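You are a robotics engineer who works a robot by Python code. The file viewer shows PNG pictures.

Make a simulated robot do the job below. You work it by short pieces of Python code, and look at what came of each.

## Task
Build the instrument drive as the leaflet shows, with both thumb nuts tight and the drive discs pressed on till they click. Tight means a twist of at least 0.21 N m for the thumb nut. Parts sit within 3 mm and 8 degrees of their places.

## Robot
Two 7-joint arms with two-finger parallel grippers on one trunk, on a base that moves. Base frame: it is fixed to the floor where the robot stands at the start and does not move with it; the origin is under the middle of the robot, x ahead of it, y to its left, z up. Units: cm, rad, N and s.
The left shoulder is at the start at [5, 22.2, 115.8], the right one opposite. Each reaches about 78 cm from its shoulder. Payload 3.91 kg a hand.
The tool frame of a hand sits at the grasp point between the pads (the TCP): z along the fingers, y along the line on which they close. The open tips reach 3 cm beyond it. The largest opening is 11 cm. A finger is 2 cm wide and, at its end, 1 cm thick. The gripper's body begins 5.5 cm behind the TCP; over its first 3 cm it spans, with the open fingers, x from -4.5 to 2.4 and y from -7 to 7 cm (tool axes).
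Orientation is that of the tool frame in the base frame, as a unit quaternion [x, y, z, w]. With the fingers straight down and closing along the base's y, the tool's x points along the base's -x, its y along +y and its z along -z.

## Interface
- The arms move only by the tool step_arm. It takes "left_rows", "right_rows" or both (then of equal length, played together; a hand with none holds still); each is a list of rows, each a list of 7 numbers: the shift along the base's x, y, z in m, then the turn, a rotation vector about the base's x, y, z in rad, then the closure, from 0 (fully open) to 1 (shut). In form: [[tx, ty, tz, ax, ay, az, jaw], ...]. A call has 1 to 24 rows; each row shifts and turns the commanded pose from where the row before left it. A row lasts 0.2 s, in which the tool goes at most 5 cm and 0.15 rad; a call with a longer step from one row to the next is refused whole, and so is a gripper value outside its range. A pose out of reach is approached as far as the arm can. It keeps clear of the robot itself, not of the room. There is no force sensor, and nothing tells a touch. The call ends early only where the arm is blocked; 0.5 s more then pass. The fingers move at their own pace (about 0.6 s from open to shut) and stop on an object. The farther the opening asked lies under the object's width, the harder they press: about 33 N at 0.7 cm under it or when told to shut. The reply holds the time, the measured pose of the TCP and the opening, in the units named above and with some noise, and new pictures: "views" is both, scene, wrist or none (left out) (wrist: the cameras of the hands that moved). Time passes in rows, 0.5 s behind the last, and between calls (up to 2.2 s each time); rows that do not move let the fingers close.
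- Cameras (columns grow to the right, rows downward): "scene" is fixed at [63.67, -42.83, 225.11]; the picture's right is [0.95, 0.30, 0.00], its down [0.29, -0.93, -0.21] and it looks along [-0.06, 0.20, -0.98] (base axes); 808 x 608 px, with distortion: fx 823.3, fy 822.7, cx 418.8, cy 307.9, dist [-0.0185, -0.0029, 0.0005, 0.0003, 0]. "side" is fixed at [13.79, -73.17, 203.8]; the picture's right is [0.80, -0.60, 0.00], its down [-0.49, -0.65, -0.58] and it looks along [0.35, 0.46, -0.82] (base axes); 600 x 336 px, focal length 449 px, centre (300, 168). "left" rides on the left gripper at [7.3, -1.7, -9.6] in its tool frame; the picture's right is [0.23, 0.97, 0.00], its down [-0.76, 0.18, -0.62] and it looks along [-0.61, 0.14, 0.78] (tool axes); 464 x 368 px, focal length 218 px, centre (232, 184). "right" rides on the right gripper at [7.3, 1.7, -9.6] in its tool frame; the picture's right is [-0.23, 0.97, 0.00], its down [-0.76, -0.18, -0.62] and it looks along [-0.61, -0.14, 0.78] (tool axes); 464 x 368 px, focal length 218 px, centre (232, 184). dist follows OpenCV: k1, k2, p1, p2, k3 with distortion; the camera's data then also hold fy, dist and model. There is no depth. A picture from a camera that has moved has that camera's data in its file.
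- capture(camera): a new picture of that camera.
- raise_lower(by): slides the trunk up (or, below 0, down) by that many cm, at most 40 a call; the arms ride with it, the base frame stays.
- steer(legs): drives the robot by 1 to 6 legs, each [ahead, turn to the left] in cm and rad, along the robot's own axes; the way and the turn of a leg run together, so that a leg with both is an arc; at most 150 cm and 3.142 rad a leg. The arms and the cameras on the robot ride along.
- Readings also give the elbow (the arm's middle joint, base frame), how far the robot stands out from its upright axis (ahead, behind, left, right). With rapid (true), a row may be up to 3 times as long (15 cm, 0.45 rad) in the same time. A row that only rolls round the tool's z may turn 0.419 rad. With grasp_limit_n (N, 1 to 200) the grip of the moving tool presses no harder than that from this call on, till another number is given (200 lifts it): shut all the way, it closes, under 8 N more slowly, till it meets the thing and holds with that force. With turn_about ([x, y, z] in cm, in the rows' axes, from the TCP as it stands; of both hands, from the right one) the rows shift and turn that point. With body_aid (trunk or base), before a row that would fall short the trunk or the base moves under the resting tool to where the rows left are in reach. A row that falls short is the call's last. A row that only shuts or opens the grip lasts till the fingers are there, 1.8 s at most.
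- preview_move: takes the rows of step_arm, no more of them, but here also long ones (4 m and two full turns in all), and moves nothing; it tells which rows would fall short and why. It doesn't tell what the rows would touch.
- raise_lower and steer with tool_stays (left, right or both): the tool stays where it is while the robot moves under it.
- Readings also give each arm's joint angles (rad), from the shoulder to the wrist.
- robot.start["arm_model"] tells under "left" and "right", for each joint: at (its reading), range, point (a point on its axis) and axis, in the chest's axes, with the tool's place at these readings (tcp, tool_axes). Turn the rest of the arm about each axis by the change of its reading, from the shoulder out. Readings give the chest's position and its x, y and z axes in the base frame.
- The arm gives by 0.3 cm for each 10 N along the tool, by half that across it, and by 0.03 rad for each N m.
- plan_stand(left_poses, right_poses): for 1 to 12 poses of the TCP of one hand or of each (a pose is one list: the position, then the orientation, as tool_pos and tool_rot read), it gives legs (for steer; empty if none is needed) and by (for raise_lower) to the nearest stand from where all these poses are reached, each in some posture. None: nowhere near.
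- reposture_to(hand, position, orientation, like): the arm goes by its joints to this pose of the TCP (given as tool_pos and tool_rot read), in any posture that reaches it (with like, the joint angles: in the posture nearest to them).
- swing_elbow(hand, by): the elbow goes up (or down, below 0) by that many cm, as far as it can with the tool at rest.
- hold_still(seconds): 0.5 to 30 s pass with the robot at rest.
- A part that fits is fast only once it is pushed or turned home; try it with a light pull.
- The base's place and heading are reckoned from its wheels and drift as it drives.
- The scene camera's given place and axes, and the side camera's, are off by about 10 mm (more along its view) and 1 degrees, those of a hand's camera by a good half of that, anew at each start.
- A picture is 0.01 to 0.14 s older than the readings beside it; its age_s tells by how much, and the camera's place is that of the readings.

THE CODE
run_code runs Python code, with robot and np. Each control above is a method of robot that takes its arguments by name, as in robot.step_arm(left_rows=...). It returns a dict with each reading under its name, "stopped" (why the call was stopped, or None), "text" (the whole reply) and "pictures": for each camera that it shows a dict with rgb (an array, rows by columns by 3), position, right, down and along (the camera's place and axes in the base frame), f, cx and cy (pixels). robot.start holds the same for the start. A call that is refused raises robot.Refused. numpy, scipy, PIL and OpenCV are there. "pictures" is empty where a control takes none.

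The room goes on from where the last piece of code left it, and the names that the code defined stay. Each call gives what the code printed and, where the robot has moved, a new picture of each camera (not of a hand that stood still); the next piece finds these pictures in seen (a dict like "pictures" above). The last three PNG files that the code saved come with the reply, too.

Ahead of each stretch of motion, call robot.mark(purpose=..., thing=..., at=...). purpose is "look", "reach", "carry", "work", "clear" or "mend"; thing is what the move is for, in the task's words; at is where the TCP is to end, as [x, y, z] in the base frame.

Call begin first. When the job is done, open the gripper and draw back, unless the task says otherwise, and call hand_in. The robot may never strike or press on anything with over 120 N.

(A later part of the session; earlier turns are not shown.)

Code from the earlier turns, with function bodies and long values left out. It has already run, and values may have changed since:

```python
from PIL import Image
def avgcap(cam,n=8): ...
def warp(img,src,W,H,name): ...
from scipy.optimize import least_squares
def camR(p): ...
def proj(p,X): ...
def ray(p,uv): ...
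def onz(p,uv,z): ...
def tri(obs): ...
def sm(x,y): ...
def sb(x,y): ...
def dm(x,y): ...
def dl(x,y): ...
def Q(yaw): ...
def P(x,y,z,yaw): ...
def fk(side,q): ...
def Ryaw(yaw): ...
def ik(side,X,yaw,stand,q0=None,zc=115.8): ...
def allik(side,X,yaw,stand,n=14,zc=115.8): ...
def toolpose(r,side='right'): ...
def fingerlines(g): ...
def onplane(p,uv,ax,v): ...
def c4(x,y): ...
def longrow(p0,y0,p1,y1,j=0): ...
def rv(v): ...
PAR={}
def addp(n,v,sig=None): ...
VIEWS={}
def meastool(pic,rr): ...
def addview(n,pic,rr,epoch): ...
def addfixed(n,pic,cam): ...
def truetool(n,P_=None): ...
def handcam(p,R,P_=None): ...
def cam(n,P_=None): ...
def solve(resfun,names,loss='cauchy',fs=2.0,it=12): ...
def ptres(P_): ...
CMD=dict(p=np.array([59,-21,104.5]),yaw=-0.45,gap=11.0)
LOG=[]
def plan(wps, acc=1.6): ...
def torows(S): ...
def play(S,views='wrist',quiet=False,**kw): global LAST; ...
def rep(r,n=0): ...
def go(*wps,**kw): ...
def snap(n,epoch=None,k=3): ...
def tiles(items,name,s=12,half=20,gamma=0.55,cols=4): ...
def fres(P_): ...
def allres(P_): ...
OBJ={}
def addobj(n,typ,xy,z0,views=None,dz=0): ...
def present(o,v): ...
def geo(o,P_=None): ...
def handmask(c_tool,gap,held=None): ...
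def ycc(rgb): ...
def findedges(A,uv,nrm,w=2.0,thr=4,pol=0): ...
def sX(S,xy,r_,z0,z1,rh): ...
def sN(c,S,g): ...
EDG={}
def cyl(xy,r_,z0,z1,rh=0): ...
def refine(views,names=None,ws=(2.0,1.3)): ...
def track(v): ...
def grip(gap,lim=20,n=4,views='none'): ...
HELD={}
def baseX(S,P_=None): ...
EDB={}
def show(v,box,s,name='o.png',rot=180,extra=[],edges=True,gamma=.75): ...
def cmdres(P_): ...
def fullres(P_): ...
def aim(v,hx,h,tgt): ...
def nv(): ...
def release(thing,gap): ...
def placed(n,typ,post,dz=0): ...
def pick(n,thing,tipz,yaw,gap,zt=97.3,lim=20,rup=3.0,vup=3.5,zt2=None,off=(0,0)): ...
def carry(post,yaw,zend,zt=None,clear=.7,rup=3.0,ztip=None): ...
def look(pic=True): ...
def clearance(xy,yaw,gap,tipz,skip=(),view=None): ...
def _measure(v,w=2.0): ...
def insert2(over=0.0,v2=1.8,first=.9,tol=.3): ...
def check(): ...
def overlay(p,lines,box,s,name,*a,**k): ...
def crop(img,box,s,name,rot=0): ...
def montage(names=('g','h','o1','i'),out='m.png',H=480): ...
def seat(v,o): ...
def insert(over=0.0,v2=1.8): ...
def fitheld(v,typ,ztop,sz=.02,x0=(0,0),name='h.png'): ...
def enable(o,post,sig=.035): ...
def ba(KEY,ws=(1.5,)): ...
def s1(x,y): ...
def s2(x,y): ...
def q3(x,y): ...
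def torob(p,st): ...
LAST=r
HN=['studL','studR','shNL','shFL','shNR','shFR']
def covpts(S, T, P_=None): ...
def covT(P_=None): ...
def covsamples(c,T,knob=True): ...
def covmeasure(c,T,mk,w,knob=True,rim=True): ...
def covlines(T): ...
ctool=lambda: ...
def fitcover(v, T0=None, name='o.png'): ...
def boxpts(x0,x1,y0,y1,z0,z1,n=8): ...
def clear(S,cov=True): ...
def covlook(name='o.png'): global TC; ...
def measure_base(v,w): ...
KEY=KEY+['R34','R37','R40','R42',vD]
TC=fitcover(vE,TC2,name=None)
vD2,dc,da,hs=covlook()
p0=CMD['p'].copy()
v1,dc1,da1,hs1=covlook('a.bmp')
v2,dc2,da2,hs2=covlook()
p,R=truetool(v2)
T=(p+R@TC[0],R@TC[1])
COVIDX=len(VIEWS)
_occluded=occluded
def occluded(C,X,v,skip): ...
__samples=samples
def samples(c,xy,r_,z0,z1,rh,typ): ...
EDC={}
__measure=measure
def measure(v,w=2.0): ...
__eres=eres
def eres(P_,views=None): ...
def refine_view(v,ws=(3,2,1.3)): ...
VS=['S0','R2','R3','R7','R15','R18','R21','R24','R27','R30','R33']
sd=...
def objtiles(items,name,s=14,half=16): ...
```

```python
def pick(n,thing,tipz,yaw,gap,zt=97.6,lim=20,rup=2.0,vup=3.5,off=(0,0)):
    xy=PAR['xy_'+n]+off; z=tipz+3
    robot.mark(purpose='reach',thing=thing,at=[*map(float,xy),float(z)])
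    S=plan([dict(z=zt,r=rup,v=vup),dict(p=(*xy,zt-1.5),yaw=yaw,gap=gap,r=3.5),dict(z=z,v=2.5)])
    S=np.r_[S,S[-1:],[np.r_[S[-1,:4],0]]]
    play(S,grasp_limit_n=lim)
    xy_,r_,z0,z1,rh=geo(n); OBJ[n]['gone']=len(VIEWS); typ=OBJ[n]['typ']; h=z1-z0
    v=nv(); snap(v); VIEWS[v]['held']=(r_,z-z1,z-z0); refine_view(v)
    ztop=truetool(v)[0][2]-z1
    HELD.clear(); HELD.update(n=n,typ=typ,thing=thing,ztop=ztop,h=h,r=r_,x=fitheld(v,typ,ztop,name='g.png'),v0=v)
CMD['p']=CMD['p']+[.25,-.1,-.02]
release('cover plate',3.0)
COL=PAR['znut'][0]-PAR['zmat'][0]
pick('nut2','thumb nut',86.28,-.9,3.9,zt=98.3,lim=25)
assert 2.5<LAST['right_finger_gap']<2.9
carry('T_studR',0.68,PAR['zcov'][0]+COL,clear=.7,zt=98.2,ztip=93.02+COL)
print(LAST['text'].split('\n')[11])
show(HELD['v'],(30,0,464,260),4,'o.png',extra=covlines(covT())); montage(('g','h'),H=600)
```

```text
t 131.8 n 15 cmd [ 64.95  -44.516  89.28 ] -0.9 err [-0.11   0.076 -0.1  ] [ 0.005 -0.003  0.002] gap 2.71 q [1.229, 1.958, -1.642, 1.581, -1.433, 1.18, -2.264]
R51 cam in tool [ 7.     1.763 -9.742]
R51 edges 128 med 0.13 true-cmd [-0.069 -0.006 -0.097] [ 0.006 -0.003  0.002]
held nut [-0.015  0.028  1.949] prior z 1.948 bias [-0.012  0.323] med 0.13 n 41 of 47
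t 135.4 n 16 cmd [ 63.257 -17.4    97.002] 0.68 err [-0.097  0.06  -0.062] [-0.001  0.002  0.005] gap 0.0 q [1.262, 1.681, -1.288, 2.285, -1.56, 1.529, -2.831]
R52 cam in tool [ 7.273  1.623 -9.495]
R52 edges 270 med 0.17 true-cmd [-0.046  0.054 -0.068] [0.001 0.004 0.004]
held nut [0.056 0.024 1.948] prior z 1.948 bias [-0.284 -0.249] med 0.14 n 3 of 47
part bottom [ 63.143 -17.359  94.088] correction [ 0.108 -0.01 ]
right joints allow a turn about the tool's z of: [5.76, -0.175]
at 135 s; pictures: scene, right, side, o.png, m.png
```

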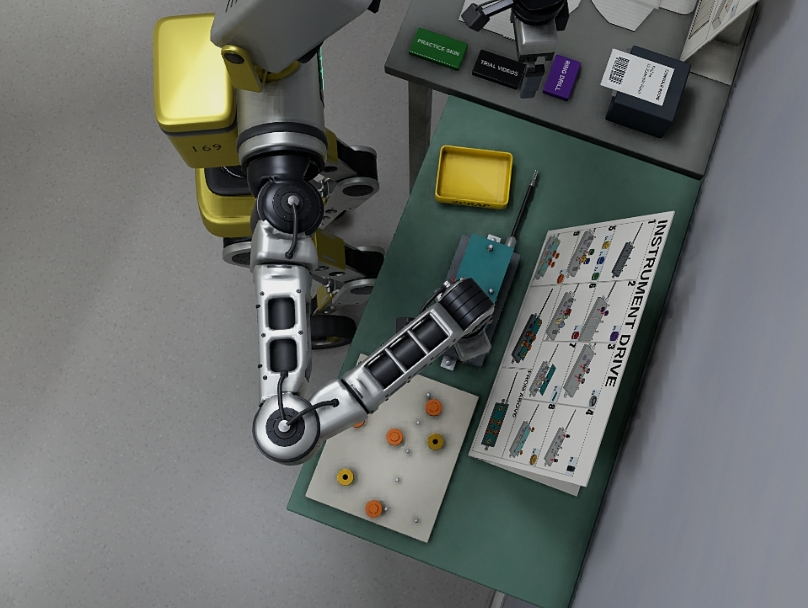

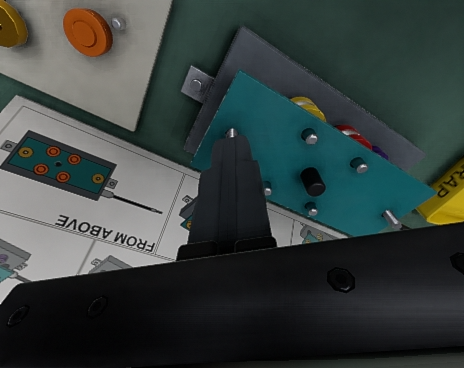

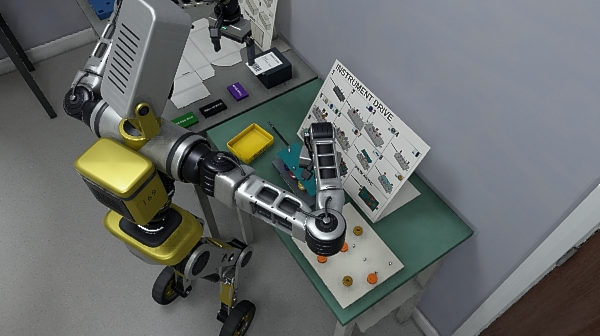

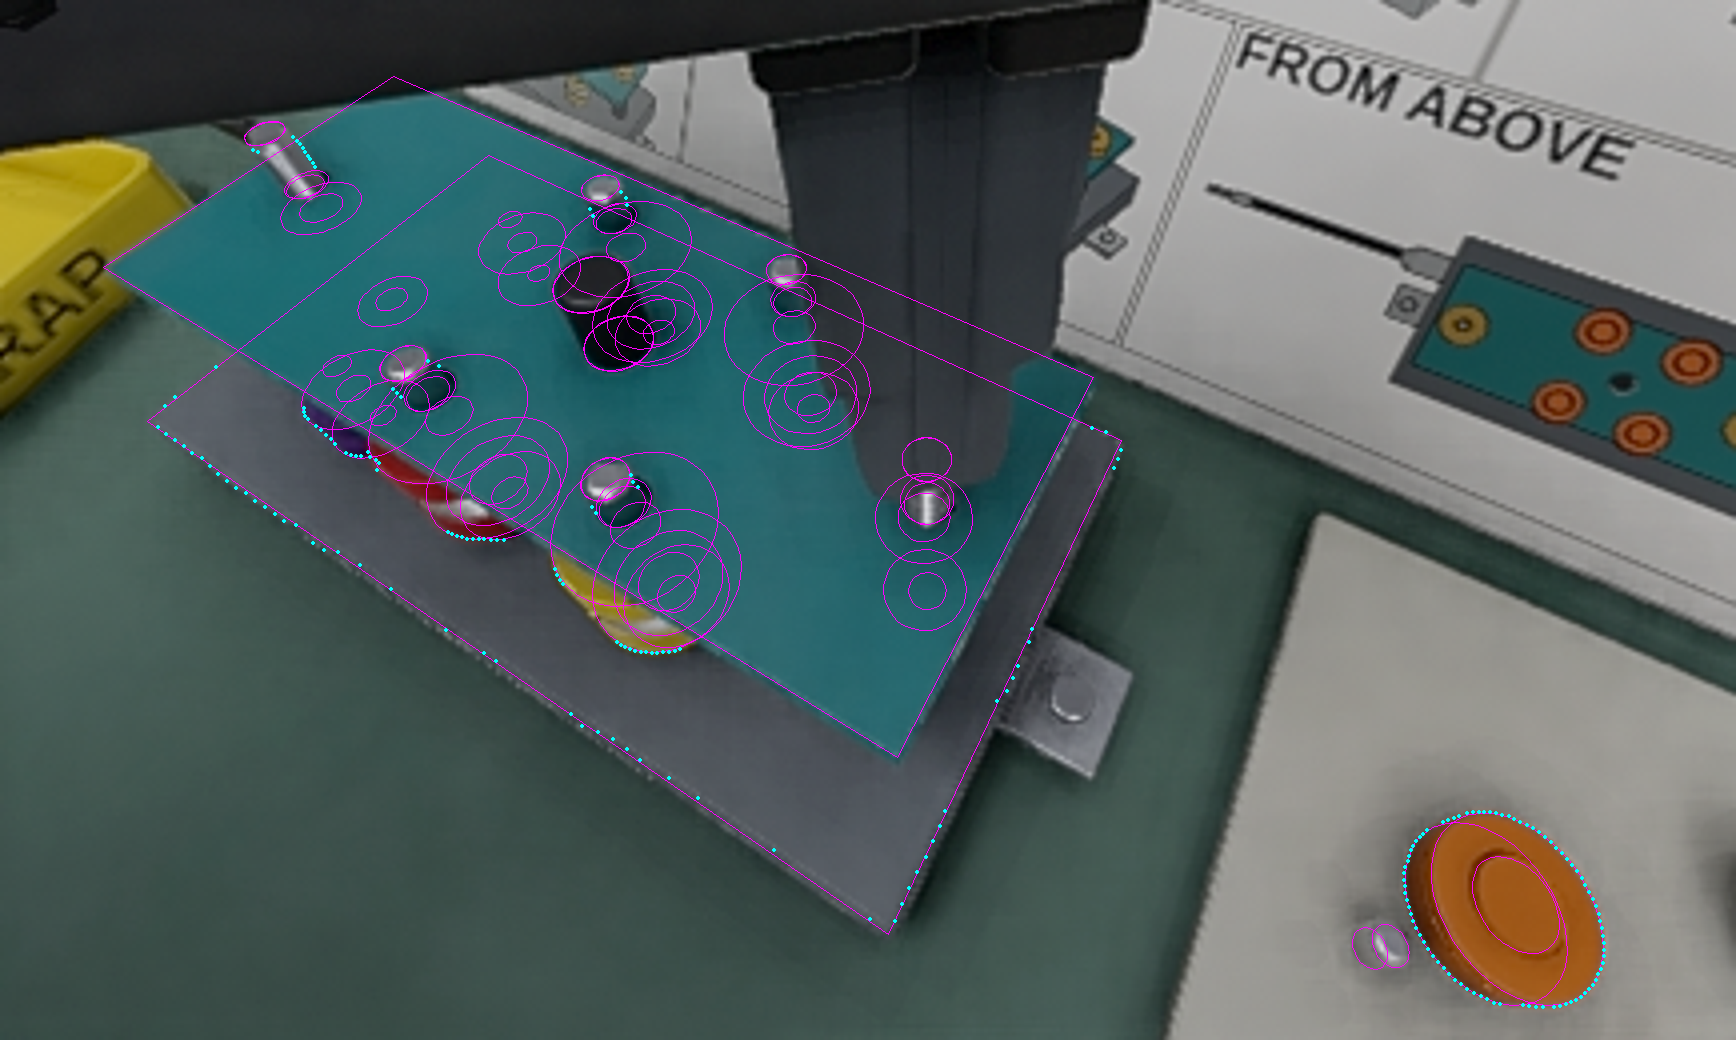

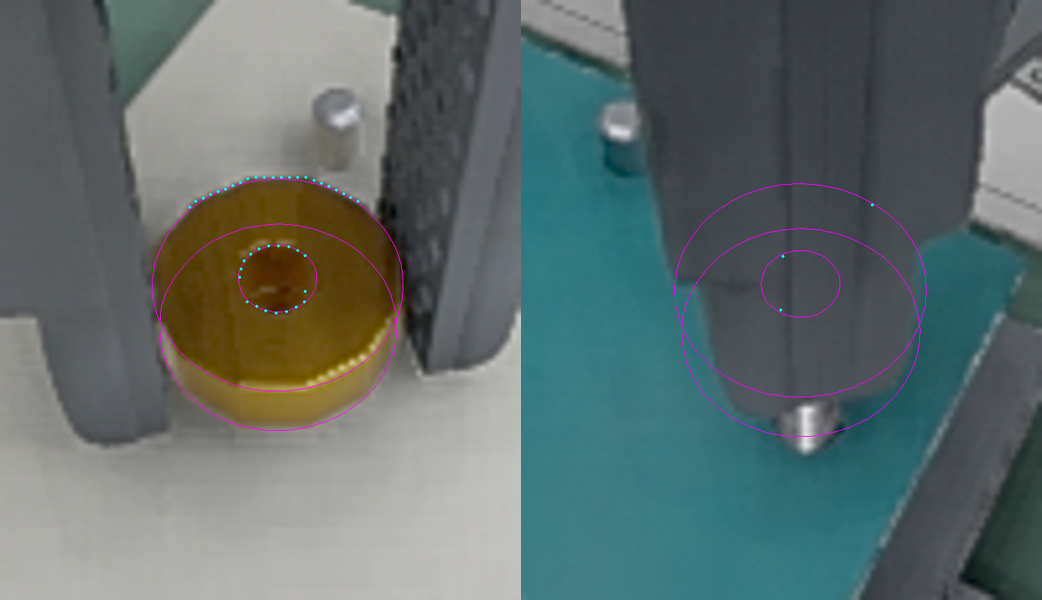

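```python
S2,_=avgcap('scene',6); D2,_=avgcap('side',6)
cS2=dict(cam('S0')); cS2['rgb']=S2['rgb']; cD2=dict(cam('D0')); cD2['rgb']=D2['rgb']
c52=cam('R52')
xy=onz(cS2,(435.3,441.3),87.24); print(xy)
addobj('nut2b','nut',xy,'znut',views=list(VIEWS).index('R52'))
VIEWS['S2']=dict(kind='scene',pic=S2); mk=np.ones((608,808),np.uint8); mk[395:540,370:480]=0; VIEWS['S2']['mask']=mk; VIEWS['S2']['gap']=0
for w in(2.5,1.5):
    _measure('S2',w); _measure('R52',w); EDB['S2']=None
    sd=solve(lambda P_:__eres(P_,['S2']),['xy_nut2b'],fs=1.0,it=6)
print(PAR['xy_nut2b'])
ims=[]
for c,half in[(cS2,24),(cD2,14),(c52,30)]:
    g=geo('nut2b'); u=proj(c,np.r_[g[0],g[3]-.5])[0].astype(int); x0,y0=max(u[0]-half,0),max(u[1]-half,0)
    ims.append(overlay(c,[],(x0,y0,x0+2*half,y0+2*half),480/(2*half),'tmp.jpg',0,.7)); ims.append(overlay(c,cyl(*g),(x0,y0,x0+2*half,y0+2*half),480/(2*half),'tmp.jpg',0,.7))
g=geo('nut1')
for c,half in[(cD2,14)]:
    u=proj(c,np.r_[g[0],g[3]-.5])[0].astype(int); x0,y0=u[0]-half,u[1]-half; ims+=[overlay(c,L,(x0,y0,x0+2*half,y0+2*half),480/(2*half),'tmp.jpg',0,.7) for L in([],cyl(*g))]
o=Image.new('RGB',(1920,960))
for i,im in enumerate(ims): o.paste(im,((i//2)*480,(i%2)*480))
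o.save('t.png')
for c,r in LOG[-4:]: print(r['text'].replace('\n',' | ')[:60], r['right_finger_gap'], [k for k in r if 'grip' in k or 'grasp' in k])
```

```text
[ 64.739 -34.297  87.24 ]
[ 64.794 -34.387]
time_s: 127.4 | left_tool_pos: [60.58, 20.29, 120.07] | left 1.29 []
time_s: 128.0 | left_tool_pos: [60.62, 20.3, 120.04] | left_ 3.01 []
time_s: 131.8 | left_tool_pos: [60.62, 20.29, 120.05] | left 2.71 []
time_s: 135.4 | left_tool_pos: [60.63, 20.28, 120.05] | left 0.0 []
at 135 s; pictures: t.png
```

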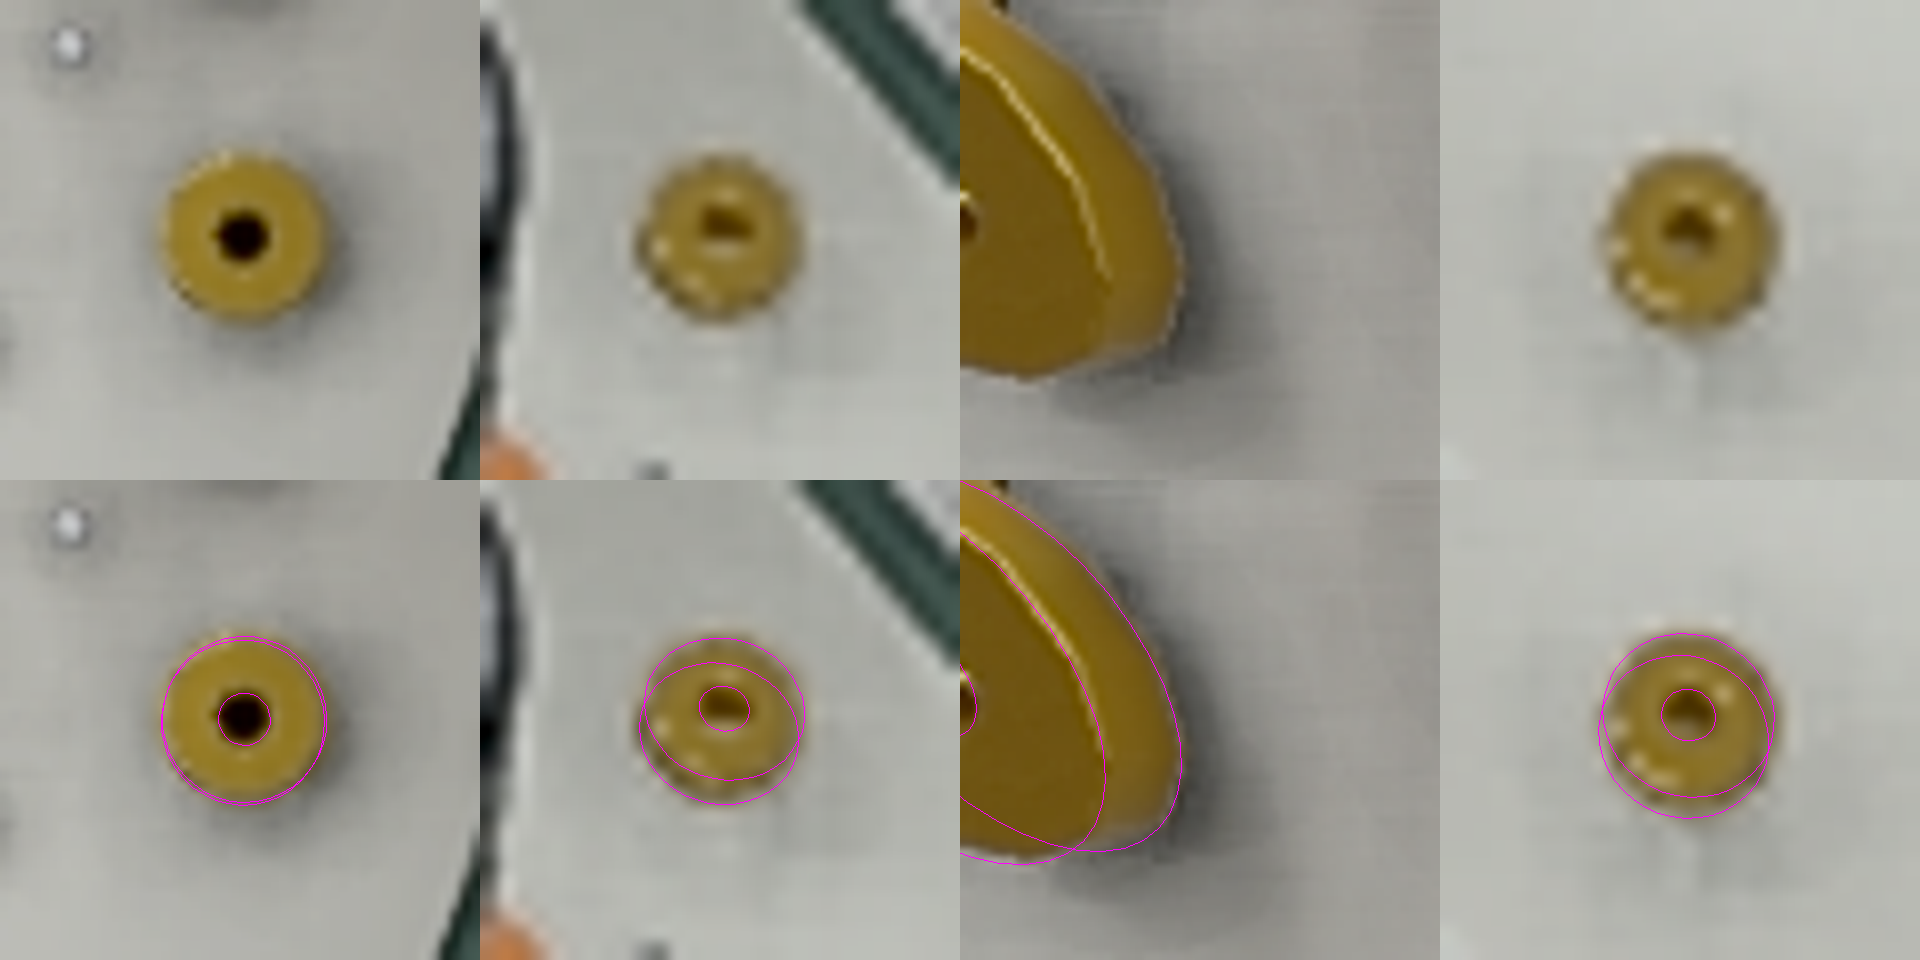

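```python
VIEWS['S2']['p']=None; EDG.pop('S2',None)
print(clearance(PAR['xy_nut2b'],-.05,3.9,86.25,['nut2b']))
_mark=robot.mark
n='nut2b'; xy=PAR['xy_'+n]; z=89.25
robot.mark(purpose='mend',thing='thumb nut',at=[*map(float,xy),z])
S=plan([dict(p=(*xy,96.5),yaw=-.05,gap=3.9,r=3.5),dict(z=z,v=2.5)])
print(robot.preview_move(right_rows=torows(S))['text'])
S=np.r_[S,S[-1:],[np.r_[S[-1,:4],0]]]
play(S,grasp_limit_n=200)
def afterpick(n,thing):
    z=CMD['p'][2]; xy_,r_,z0,z1,rh=geo(n); OBJ[n]['gone']=len(VIEWS); typ=OBJ[n]['typ']; h=z1-z0
    v=nv(); snap(v); VIEWS[v]['held']=(r_,z-z1,z-z0); refine_view(v); ztop=truetool(v)[0][2]-z1
    HELD.clear(); HELD.update(n=n,typ=typ,thing=thing,ztop=ztop,h=h,r=r_,x=fitheld(v,typ,ztop,name='g.png'),v0=v)
afterpick(n,'thumb nut')
assert 2.5<LAST['right_finger_gap']<2.9
def carry(post,yaw,zend,zt,clear=.7,rup=3.0,ztip=None,v=3.6):
    xy=PAR['xy_'+post]; below=HELD['x'][2]+HELD['h']; ztip=ztip or geo(post)[3]
    xy=xy-(Ryaw(yaw)@np.r_[HELD['x'][:2],0])[:2]
    robot.mark(purpose='carry',thing=HELD['thing'],at=[*map(float,xy),float(zend+below)])
    zh=ztip+clear+below
    play(plan([dict(z=zt-1,r=rup,v=2.5),dict(p=(*(xy+.35*(CMD['p'][:2]-xy)),zt),yaw=yaw+.35*(CMD['yaw']-yaw),r=3,v=v),dict(p=(*xy,zt),yaw=yaw,r=min(2.5,zt-zh),v=v),dict(z=zh,v=2.0)],acc=1.2))
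    assert LAST['right_finger_gap']>1.5,'lost it'
    HELD.update(post=post,zend=zend,ztip=ztip); look(pic=False)
carry('T_studR',0.68,PAR['zcov'][0]+COL,clear=.7,zt=98.0,ztip=93.02+COL)
show(HELD['v'],(130,20,400,240),4,'o1.png',extra=covlines(covT())); montage(('g','h','o1'),H=600)
```

```text
(np.float64(1.17), 'd2')
every row is in reach
t 138.3 n 12 cmd [ 64.794 -34.387  89.25 ] -0.05 err [-0.104 -0.033 -0.16 ] [0.004 0.004 0.01 ] gap 2.66 q [1.206, 1.927, -1.597, 1.897, -1.562, 1.183, -2.744]
R53 cam in tool [ 7.143  1.735 -9.614]
R53 edges 220 med 0.14 true-cmd [-0.049 -0.054 -0.117] [0.005 0.003 0.01 ]
held nut [-0.023  0.025  1.898] prior z 1.897 bias [-0.335 -0.061] med 0.13 n 47 of 47
t 141.1 n 12 cmd [ 63.249 -17.403  96.951] 0.68 err [-0.119 -0.067 -0.031] [0.006 0.002 0.007] gap 2.66 q [1.241, 1.688, -1.255, 2.286, -1.545, 1.532, -2.836]
R54 cam in tool [ 7.282  1.75  -9.545]
R54 edges 266 med 0.17 true-cmd [-0.13   0.013 -0.006] [0.007 0.003 0.006]
held nut [-0.015  0.03   1.899] prior z 1.897 bias [-0.135  0.065] med 0.12 n 47 of 47
part bottom [ 63.103 -17.338  94.148] correction [ 0.149 -0.031]
at 141 s; pictures: scene, right, side, m.png
```

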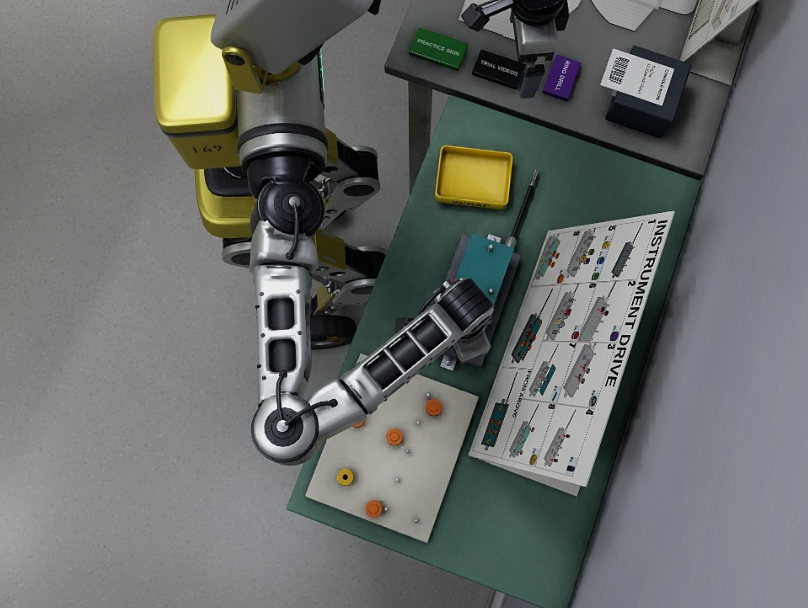

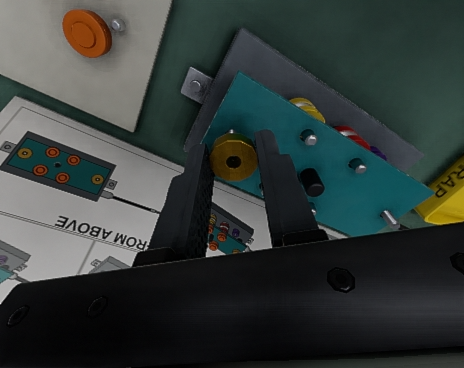

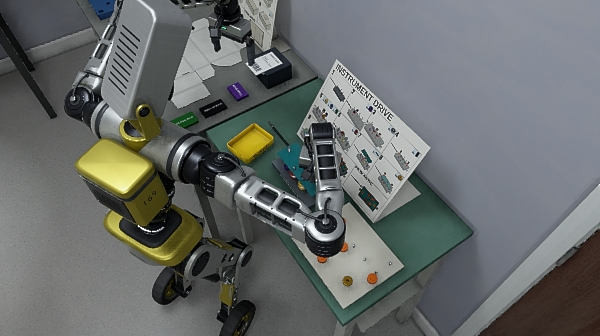

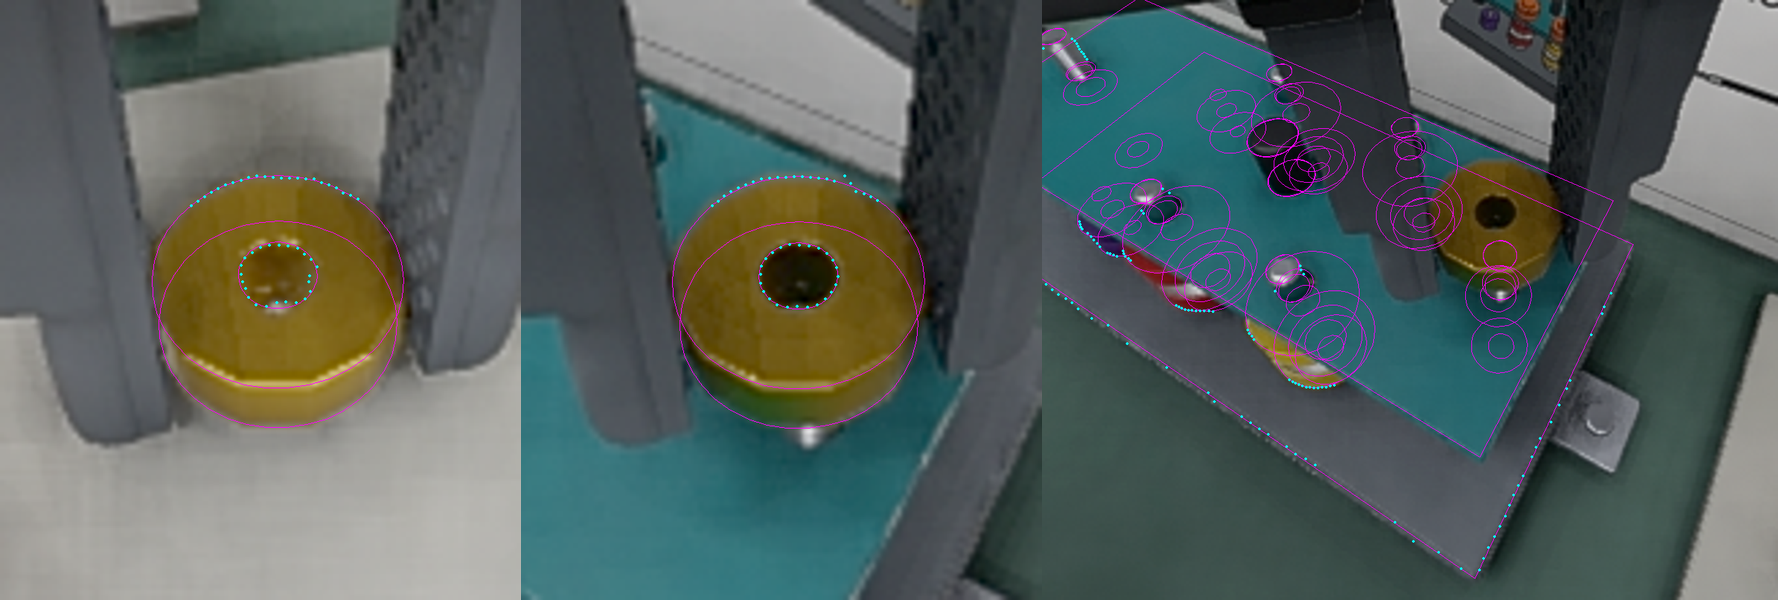

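```python
def state(name='i.png'):
    v=nv(); snap(v); x=HELD['x']; VIEWS[v]['held']=(HELD['r'],x[2],x[2]+HELD['h']); VIEWS[v]['load']=True; refine_view(v)
    crop((255*(VIEWS[v]['pic']['rgb']/255.)**.6).astype(np.uint8),(172,95,302,225),5,name,180); return v
d=HELD['d']*.9; p0=CMD['p'].copy()
go(dict(p=p0+[*d,-.35],v=.4),dict(z=p0[2]-1.2,v=.4))
v=state(); fitheld(v,'nut',HELD['x'][2],x0=HELD['x'][:2]); aim(v,HELD['x'],HELD['h']+COL,PAR['xy_studR'])
montage(('i','h'),H=600)
for rows in ([[0,0,-.0002,0,0,-.4,1]]*2,[[0,0,0,0,0,-.4,1]]*14): 
    try: print(robot.preview_move(right_rows=rows)['text'])
    except Exception as e: print('refused',e)
```

```text
t 142.1 n 4 cmd [ 63.383 -17.43   95.751] 0.68 err [-0.033 -0.02  -0.021] [0.006 0.006 0.005] gap 2.66 q [1.218, 1.681, -1.276, 2.272, -1.569, 1.501, -2.84]
R55 cam in tool [ 7.293  1.621 -9.648]
R55 edges 280 med 0.2 true-cmd [-0.04  -0.009  0.069] [0.006 0.007 0.004]
held nut [-0.014  0.028  1.9  ] prior z 1.899 bias [-0.123  0.369] med 0.09 n 47 of 47
part bottom [ 63.313 -17.388  92.588] correction [-0.062  0.019]
every row is in reach
every row is in reach
at 142 s; pictures: scene, right, side, m.png
```

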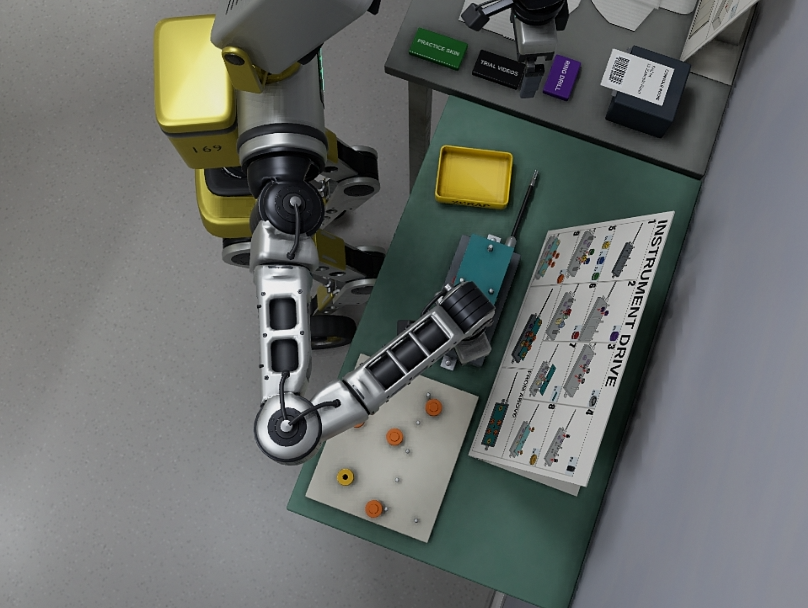

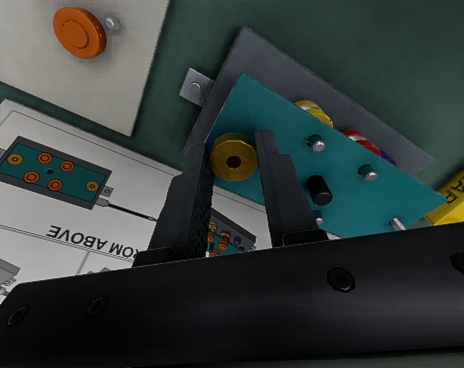

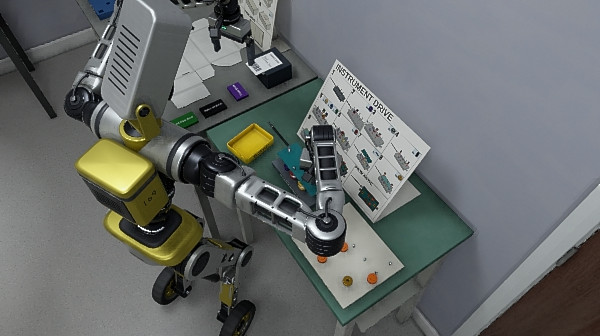

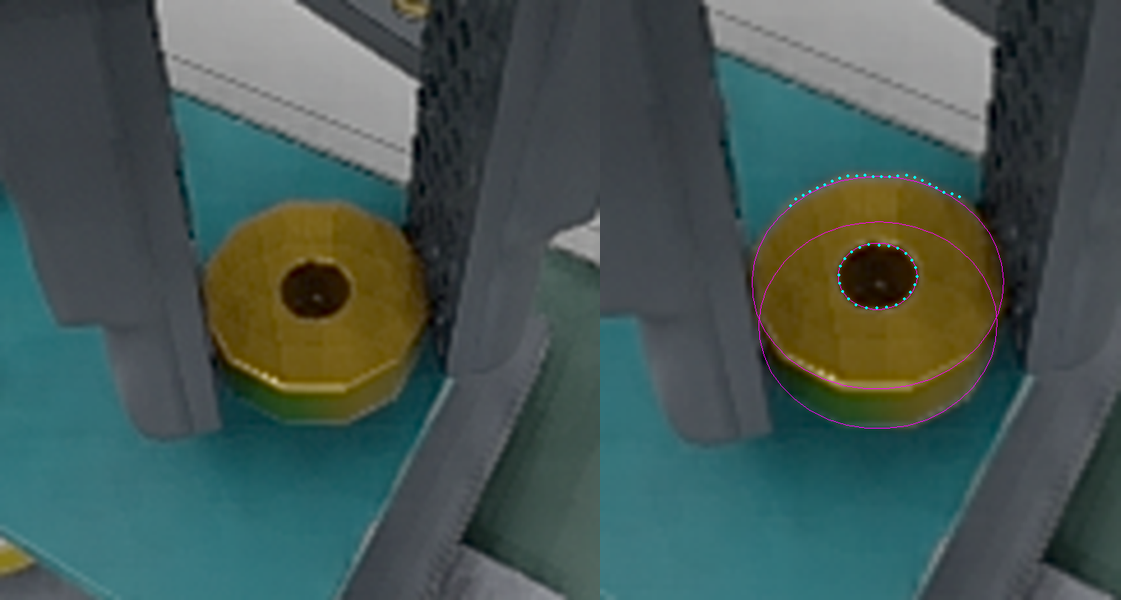

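```python
robot.mark(purpose='work',thing='thumb nut',at=[*map(float,PAR['xy_studR']),94.7])
go(dict(d=(-.03,.01,-.5),v=.3))
v=state(); fitheld(v,'nut',HELD['x'][2],x0=HELD['x'][:2]); aim(v,HELD['x'],HELD['h']+COL,PAR['xy_studR'])
montage(('i',),H=500)
```

```text
t 142.8 n 2 cmd [ 63.353 -17.42   95.251] 0.68 err [-0.123  0.03  -0.071] [0.005 0.004 0.005] gap 2.67 q [1.204, 1.681, -1.288, 2.278, -1.587, 1.48, -2.836]
R56 cam in tool [ 7.311  1.544 -9.711]
R56 edges 264 med 0.13 true-cmd [-0.082 -0.002 -0.017] [0.005 0.005 0.004]
held nut [-0.001  0.03   1.9  ] prior z 1.899 bias [-0.062  0.421] med 0.11 n 46 of 47
part bottom [ 63.248 -17.373  92.002] correction [0.003 0.004]
at 143 s; pictures: scene, right, side, m.png
```

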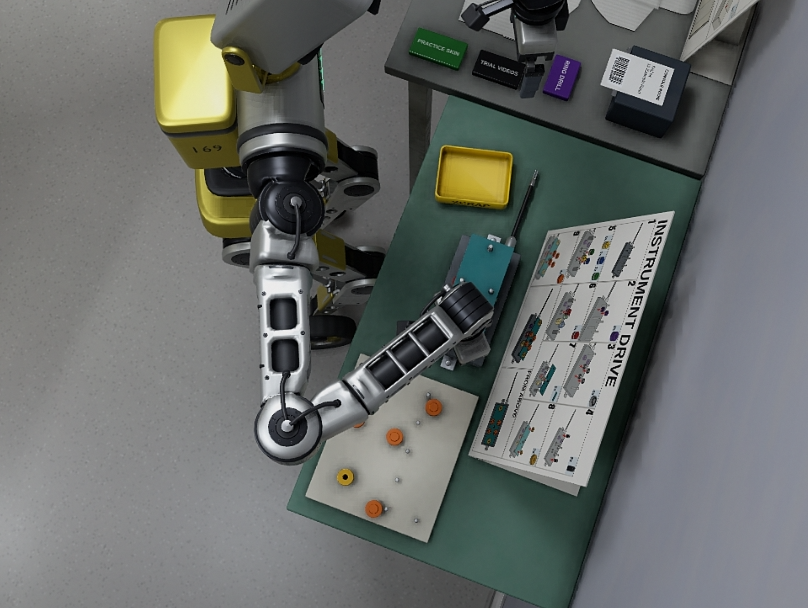

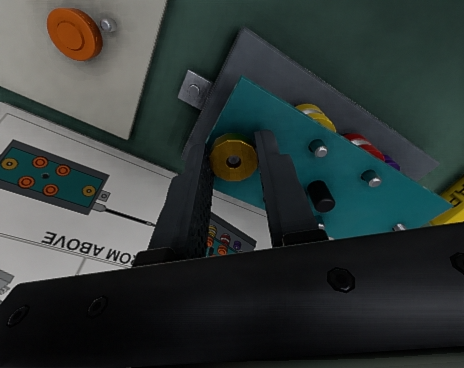

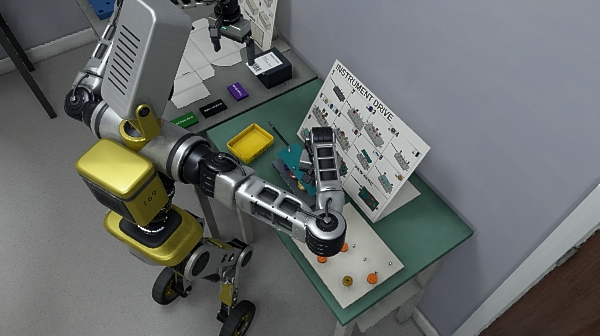

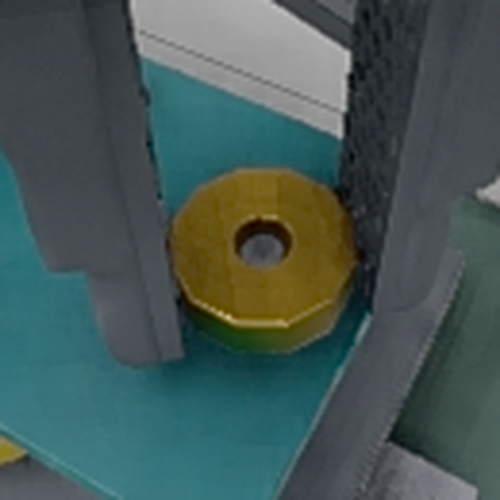

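```python
go(dict(d=(0,0,-.65),v=.35))
v=state(); fitheld(v,'nut',HELD['x'][2],x0=HELD['x'][:2]); aim(v,HELD['x'],HELD['h']+COL,PAR['xy_studR'])
montage(('i',),H=500)
```

```text
t 143.5 n 2 cmd [ 63.353 -17.42   94.601] 0.68 err [-0.143  0.04   0.569] [ 0.004 -0.001  0.005] gap 2.67 q [1.201, 1.682, -1.288, 2.276, -1.592, 1.475, -2.836]
R57 cam in tool [ 7.376  1.602 -9.659]
R57 edges 264 med 0.14 true-cmd [-0.098 -0.001  0.628] [0.005 0.001 0.003]
held nut [-0.004  0.03   1.9  ] prior z 1.899 bias [-0.077  0.376] med 0.11 n 46 of 47
part bottom [ 63.245 -17.372  91.997] correction [0.006 0.003]
at 143 s; pictures: scene, side, m.png
```

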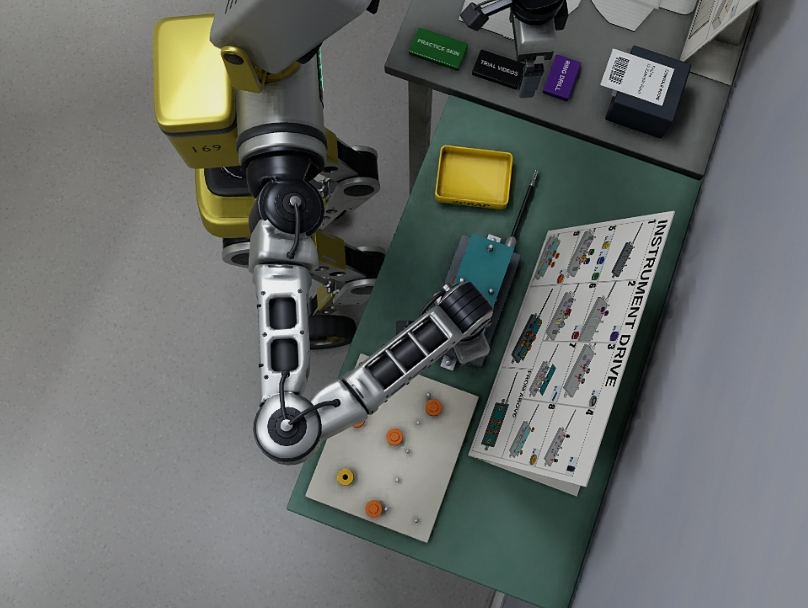

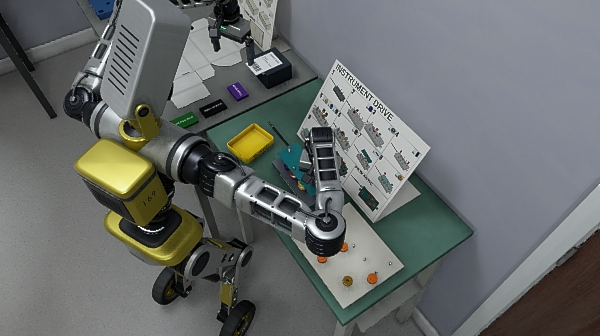

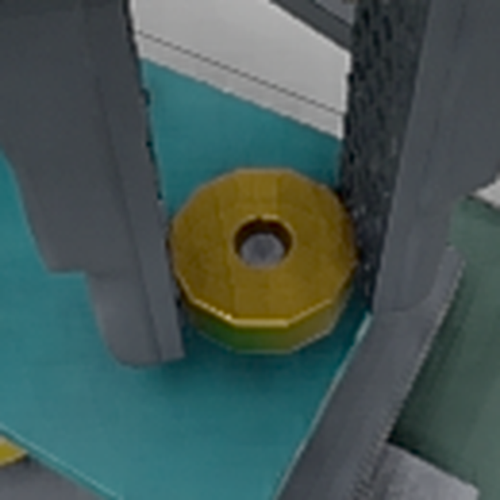

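```python
def roll(a,step=.4,dz=0,gap=None,**kw):
    n=int(np.ceil(abs(a)/step)); k=np.r_[CMD['p'],CMD['yaw'],CMD['gap'] if gap is None else gap]
    S=np.array([k+[0,0,dz*s,a*s,0] for s in np.linspace(0,1,n+1)]); return play(S,**kw)
def nutstate(name='i.png'):
    v=state(name); x=fitheld(v,'nut',HELD['x'][2],x0=HELD['x'][:2],name=None,sz=.03); d,b=aim(v,x,HELD['h']+COL,PAR['xy_'+HELD['post']]); print('above cover',round(b[2]-PAR['zcov'][0],3)); return v
roll(-3.14,grasp_limit_n=24)
v=nutstate(); show(v,(30,0,464,260),3,'o1.png',extra=covlines(covT())); montage(('i','o1'),H=600)
```

```text
t 145.4 n 8 cmd [ 63.353 -17.42   94.601] -2.46 err [-0.153  0.03   0.299] [-0.004 -0.001  0.01 ] gap 2.67 q [1.073, 1.679, -1.18, 2.279, -1.6, 1.461, 0.311]
R58 cam in tool [ 7.16   1.69  -9.563]
R58 edges 208 med 0.18 true-cmd [-0.207  0.05   0.282] [-0.005 -0.001  0.012]
held nut [-0.058  0.005  1.879] prior z 1.899 bias [0.697 0.223] med 0.22 n 47 of 47
part bottom [ 63.108 -17.428  91.671] correction [0.143 0.059]
above cover 0.24
at 145 s; pictures: scene, right, side, m.png
```

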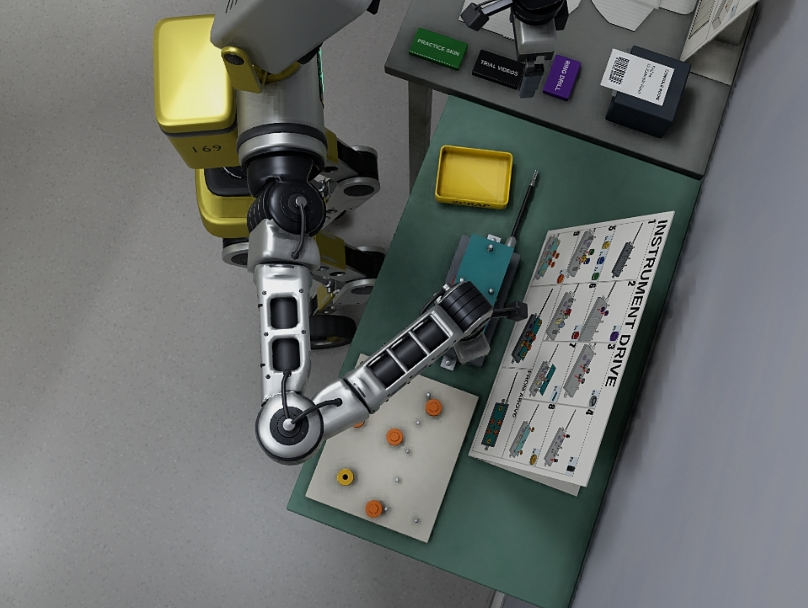

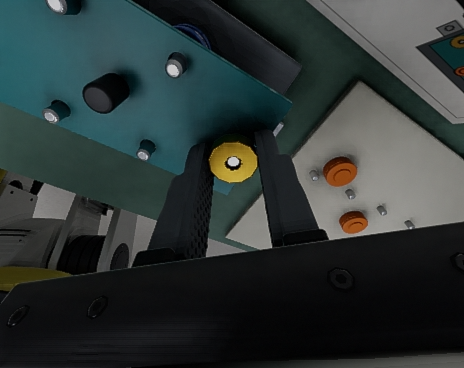

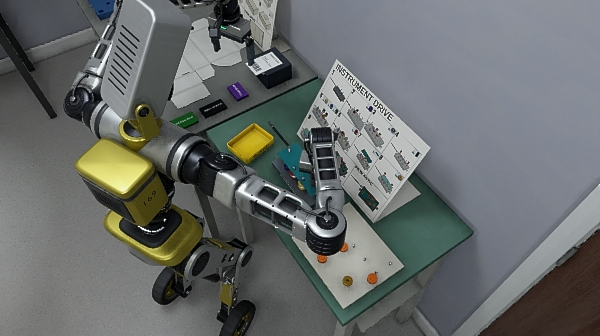

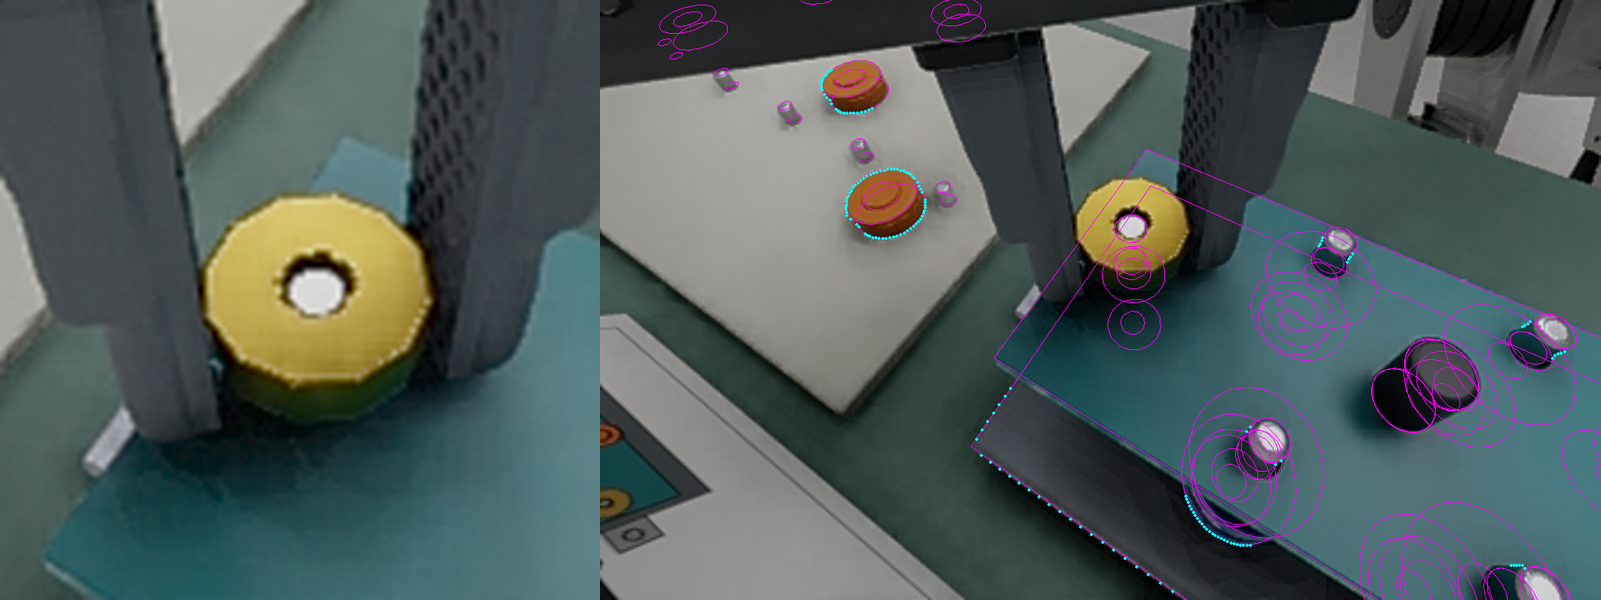

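```python
def polyang(v):
    # turn of the twelve-sided head in the tool frame, modulo 30 degrees
    c=ctool(); A=ycc(VIEWS[v]['pic']['rgb']); x=HELD['x']; r_=PAR['d_nut'][0]
    th=np.radians(np.r_[np.arange(130,255,1.5)]); S=np.c_[th,1+0*th,0*th,0*th]; g=(x[:2],r_,x[2]+.9,x[2],.4)
    X,uv,n=sN(c,S,g); m,gd,st=findedges(A,uv,n,2.5,thr=1.5)
    P_=np.array([onplane(c,u,2,x[2]) for u in m[gd]])[:,:2]-x[:2]; a=np.arctan2(P_[:,1],P_[:,0]); rr=np.hypot(*P_.T)
    B=np.c_[np.ones(len(a)),np.cos(a),np.sin(a),np.cos(12*a),np.sin(12*a)]; k=least_squares(lambda k:(B@k-rr)/.01,np.linalg.lstsq(B,rr,rcond=None)[0],loss='cauchy').x
    return round(np.degrees(np.arctan2(k[4],k[3])/12)%30,1),round(np.hypot(k[3],k[4]),3)
print([polyang(v) for v in('R53','R54','R55','R56','R57','R58')])
roll(-2.5)
v=nutstate(); print(polyang(v)); print(LAST['text'].split('\n')[11]); show(v,(30,0,464,260),3,'o1.png',extra=covlines(covT())); montage(('i','o1'),H=600)
```

```text
[(np.float64(0.7), np.float64(0.016)), (np.float64(5.5), np.float64(0.016)), (np.float64(28.5), np.float64(0.022)), (np.float64(29.0), np.float64(0.02)), (np.float64(29.3), np.float64(0.019)), (np.float64(25.4), np.float64(0.015))]
t 147.3 n 7 cmd [ 63.353 -17.42   94.601] -4.96 err [-0.143  0.02   0.189] [ 0.003 -0.     0.009] gap 2.66 q [0.988, 1.686, -1.101, 2.278, -1.593, 1.445, 2.81]
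R59 cam in tool [ 7.149  1.502 -9.59 ]
R59 edges 128 med 0.15 true-cmd [-0.043  0.12   0.17 ] [ 0.003 -0.     0.009]
held nut [-0.096  0.005  1.878] prior z 1.899 bias [0.303 0.796] med 0.17 n 46 of 47
part bottom [ 63.329 -17.196  91.56 ] correction [-0.078 -0.173]
above cover 0.129
(np.float64(23.1), np.float64(0.015))
right joints allow a turn about the tool's z of: [0.175, -5.76]
at 147 s; pictures: scene, right, side, m.png
```

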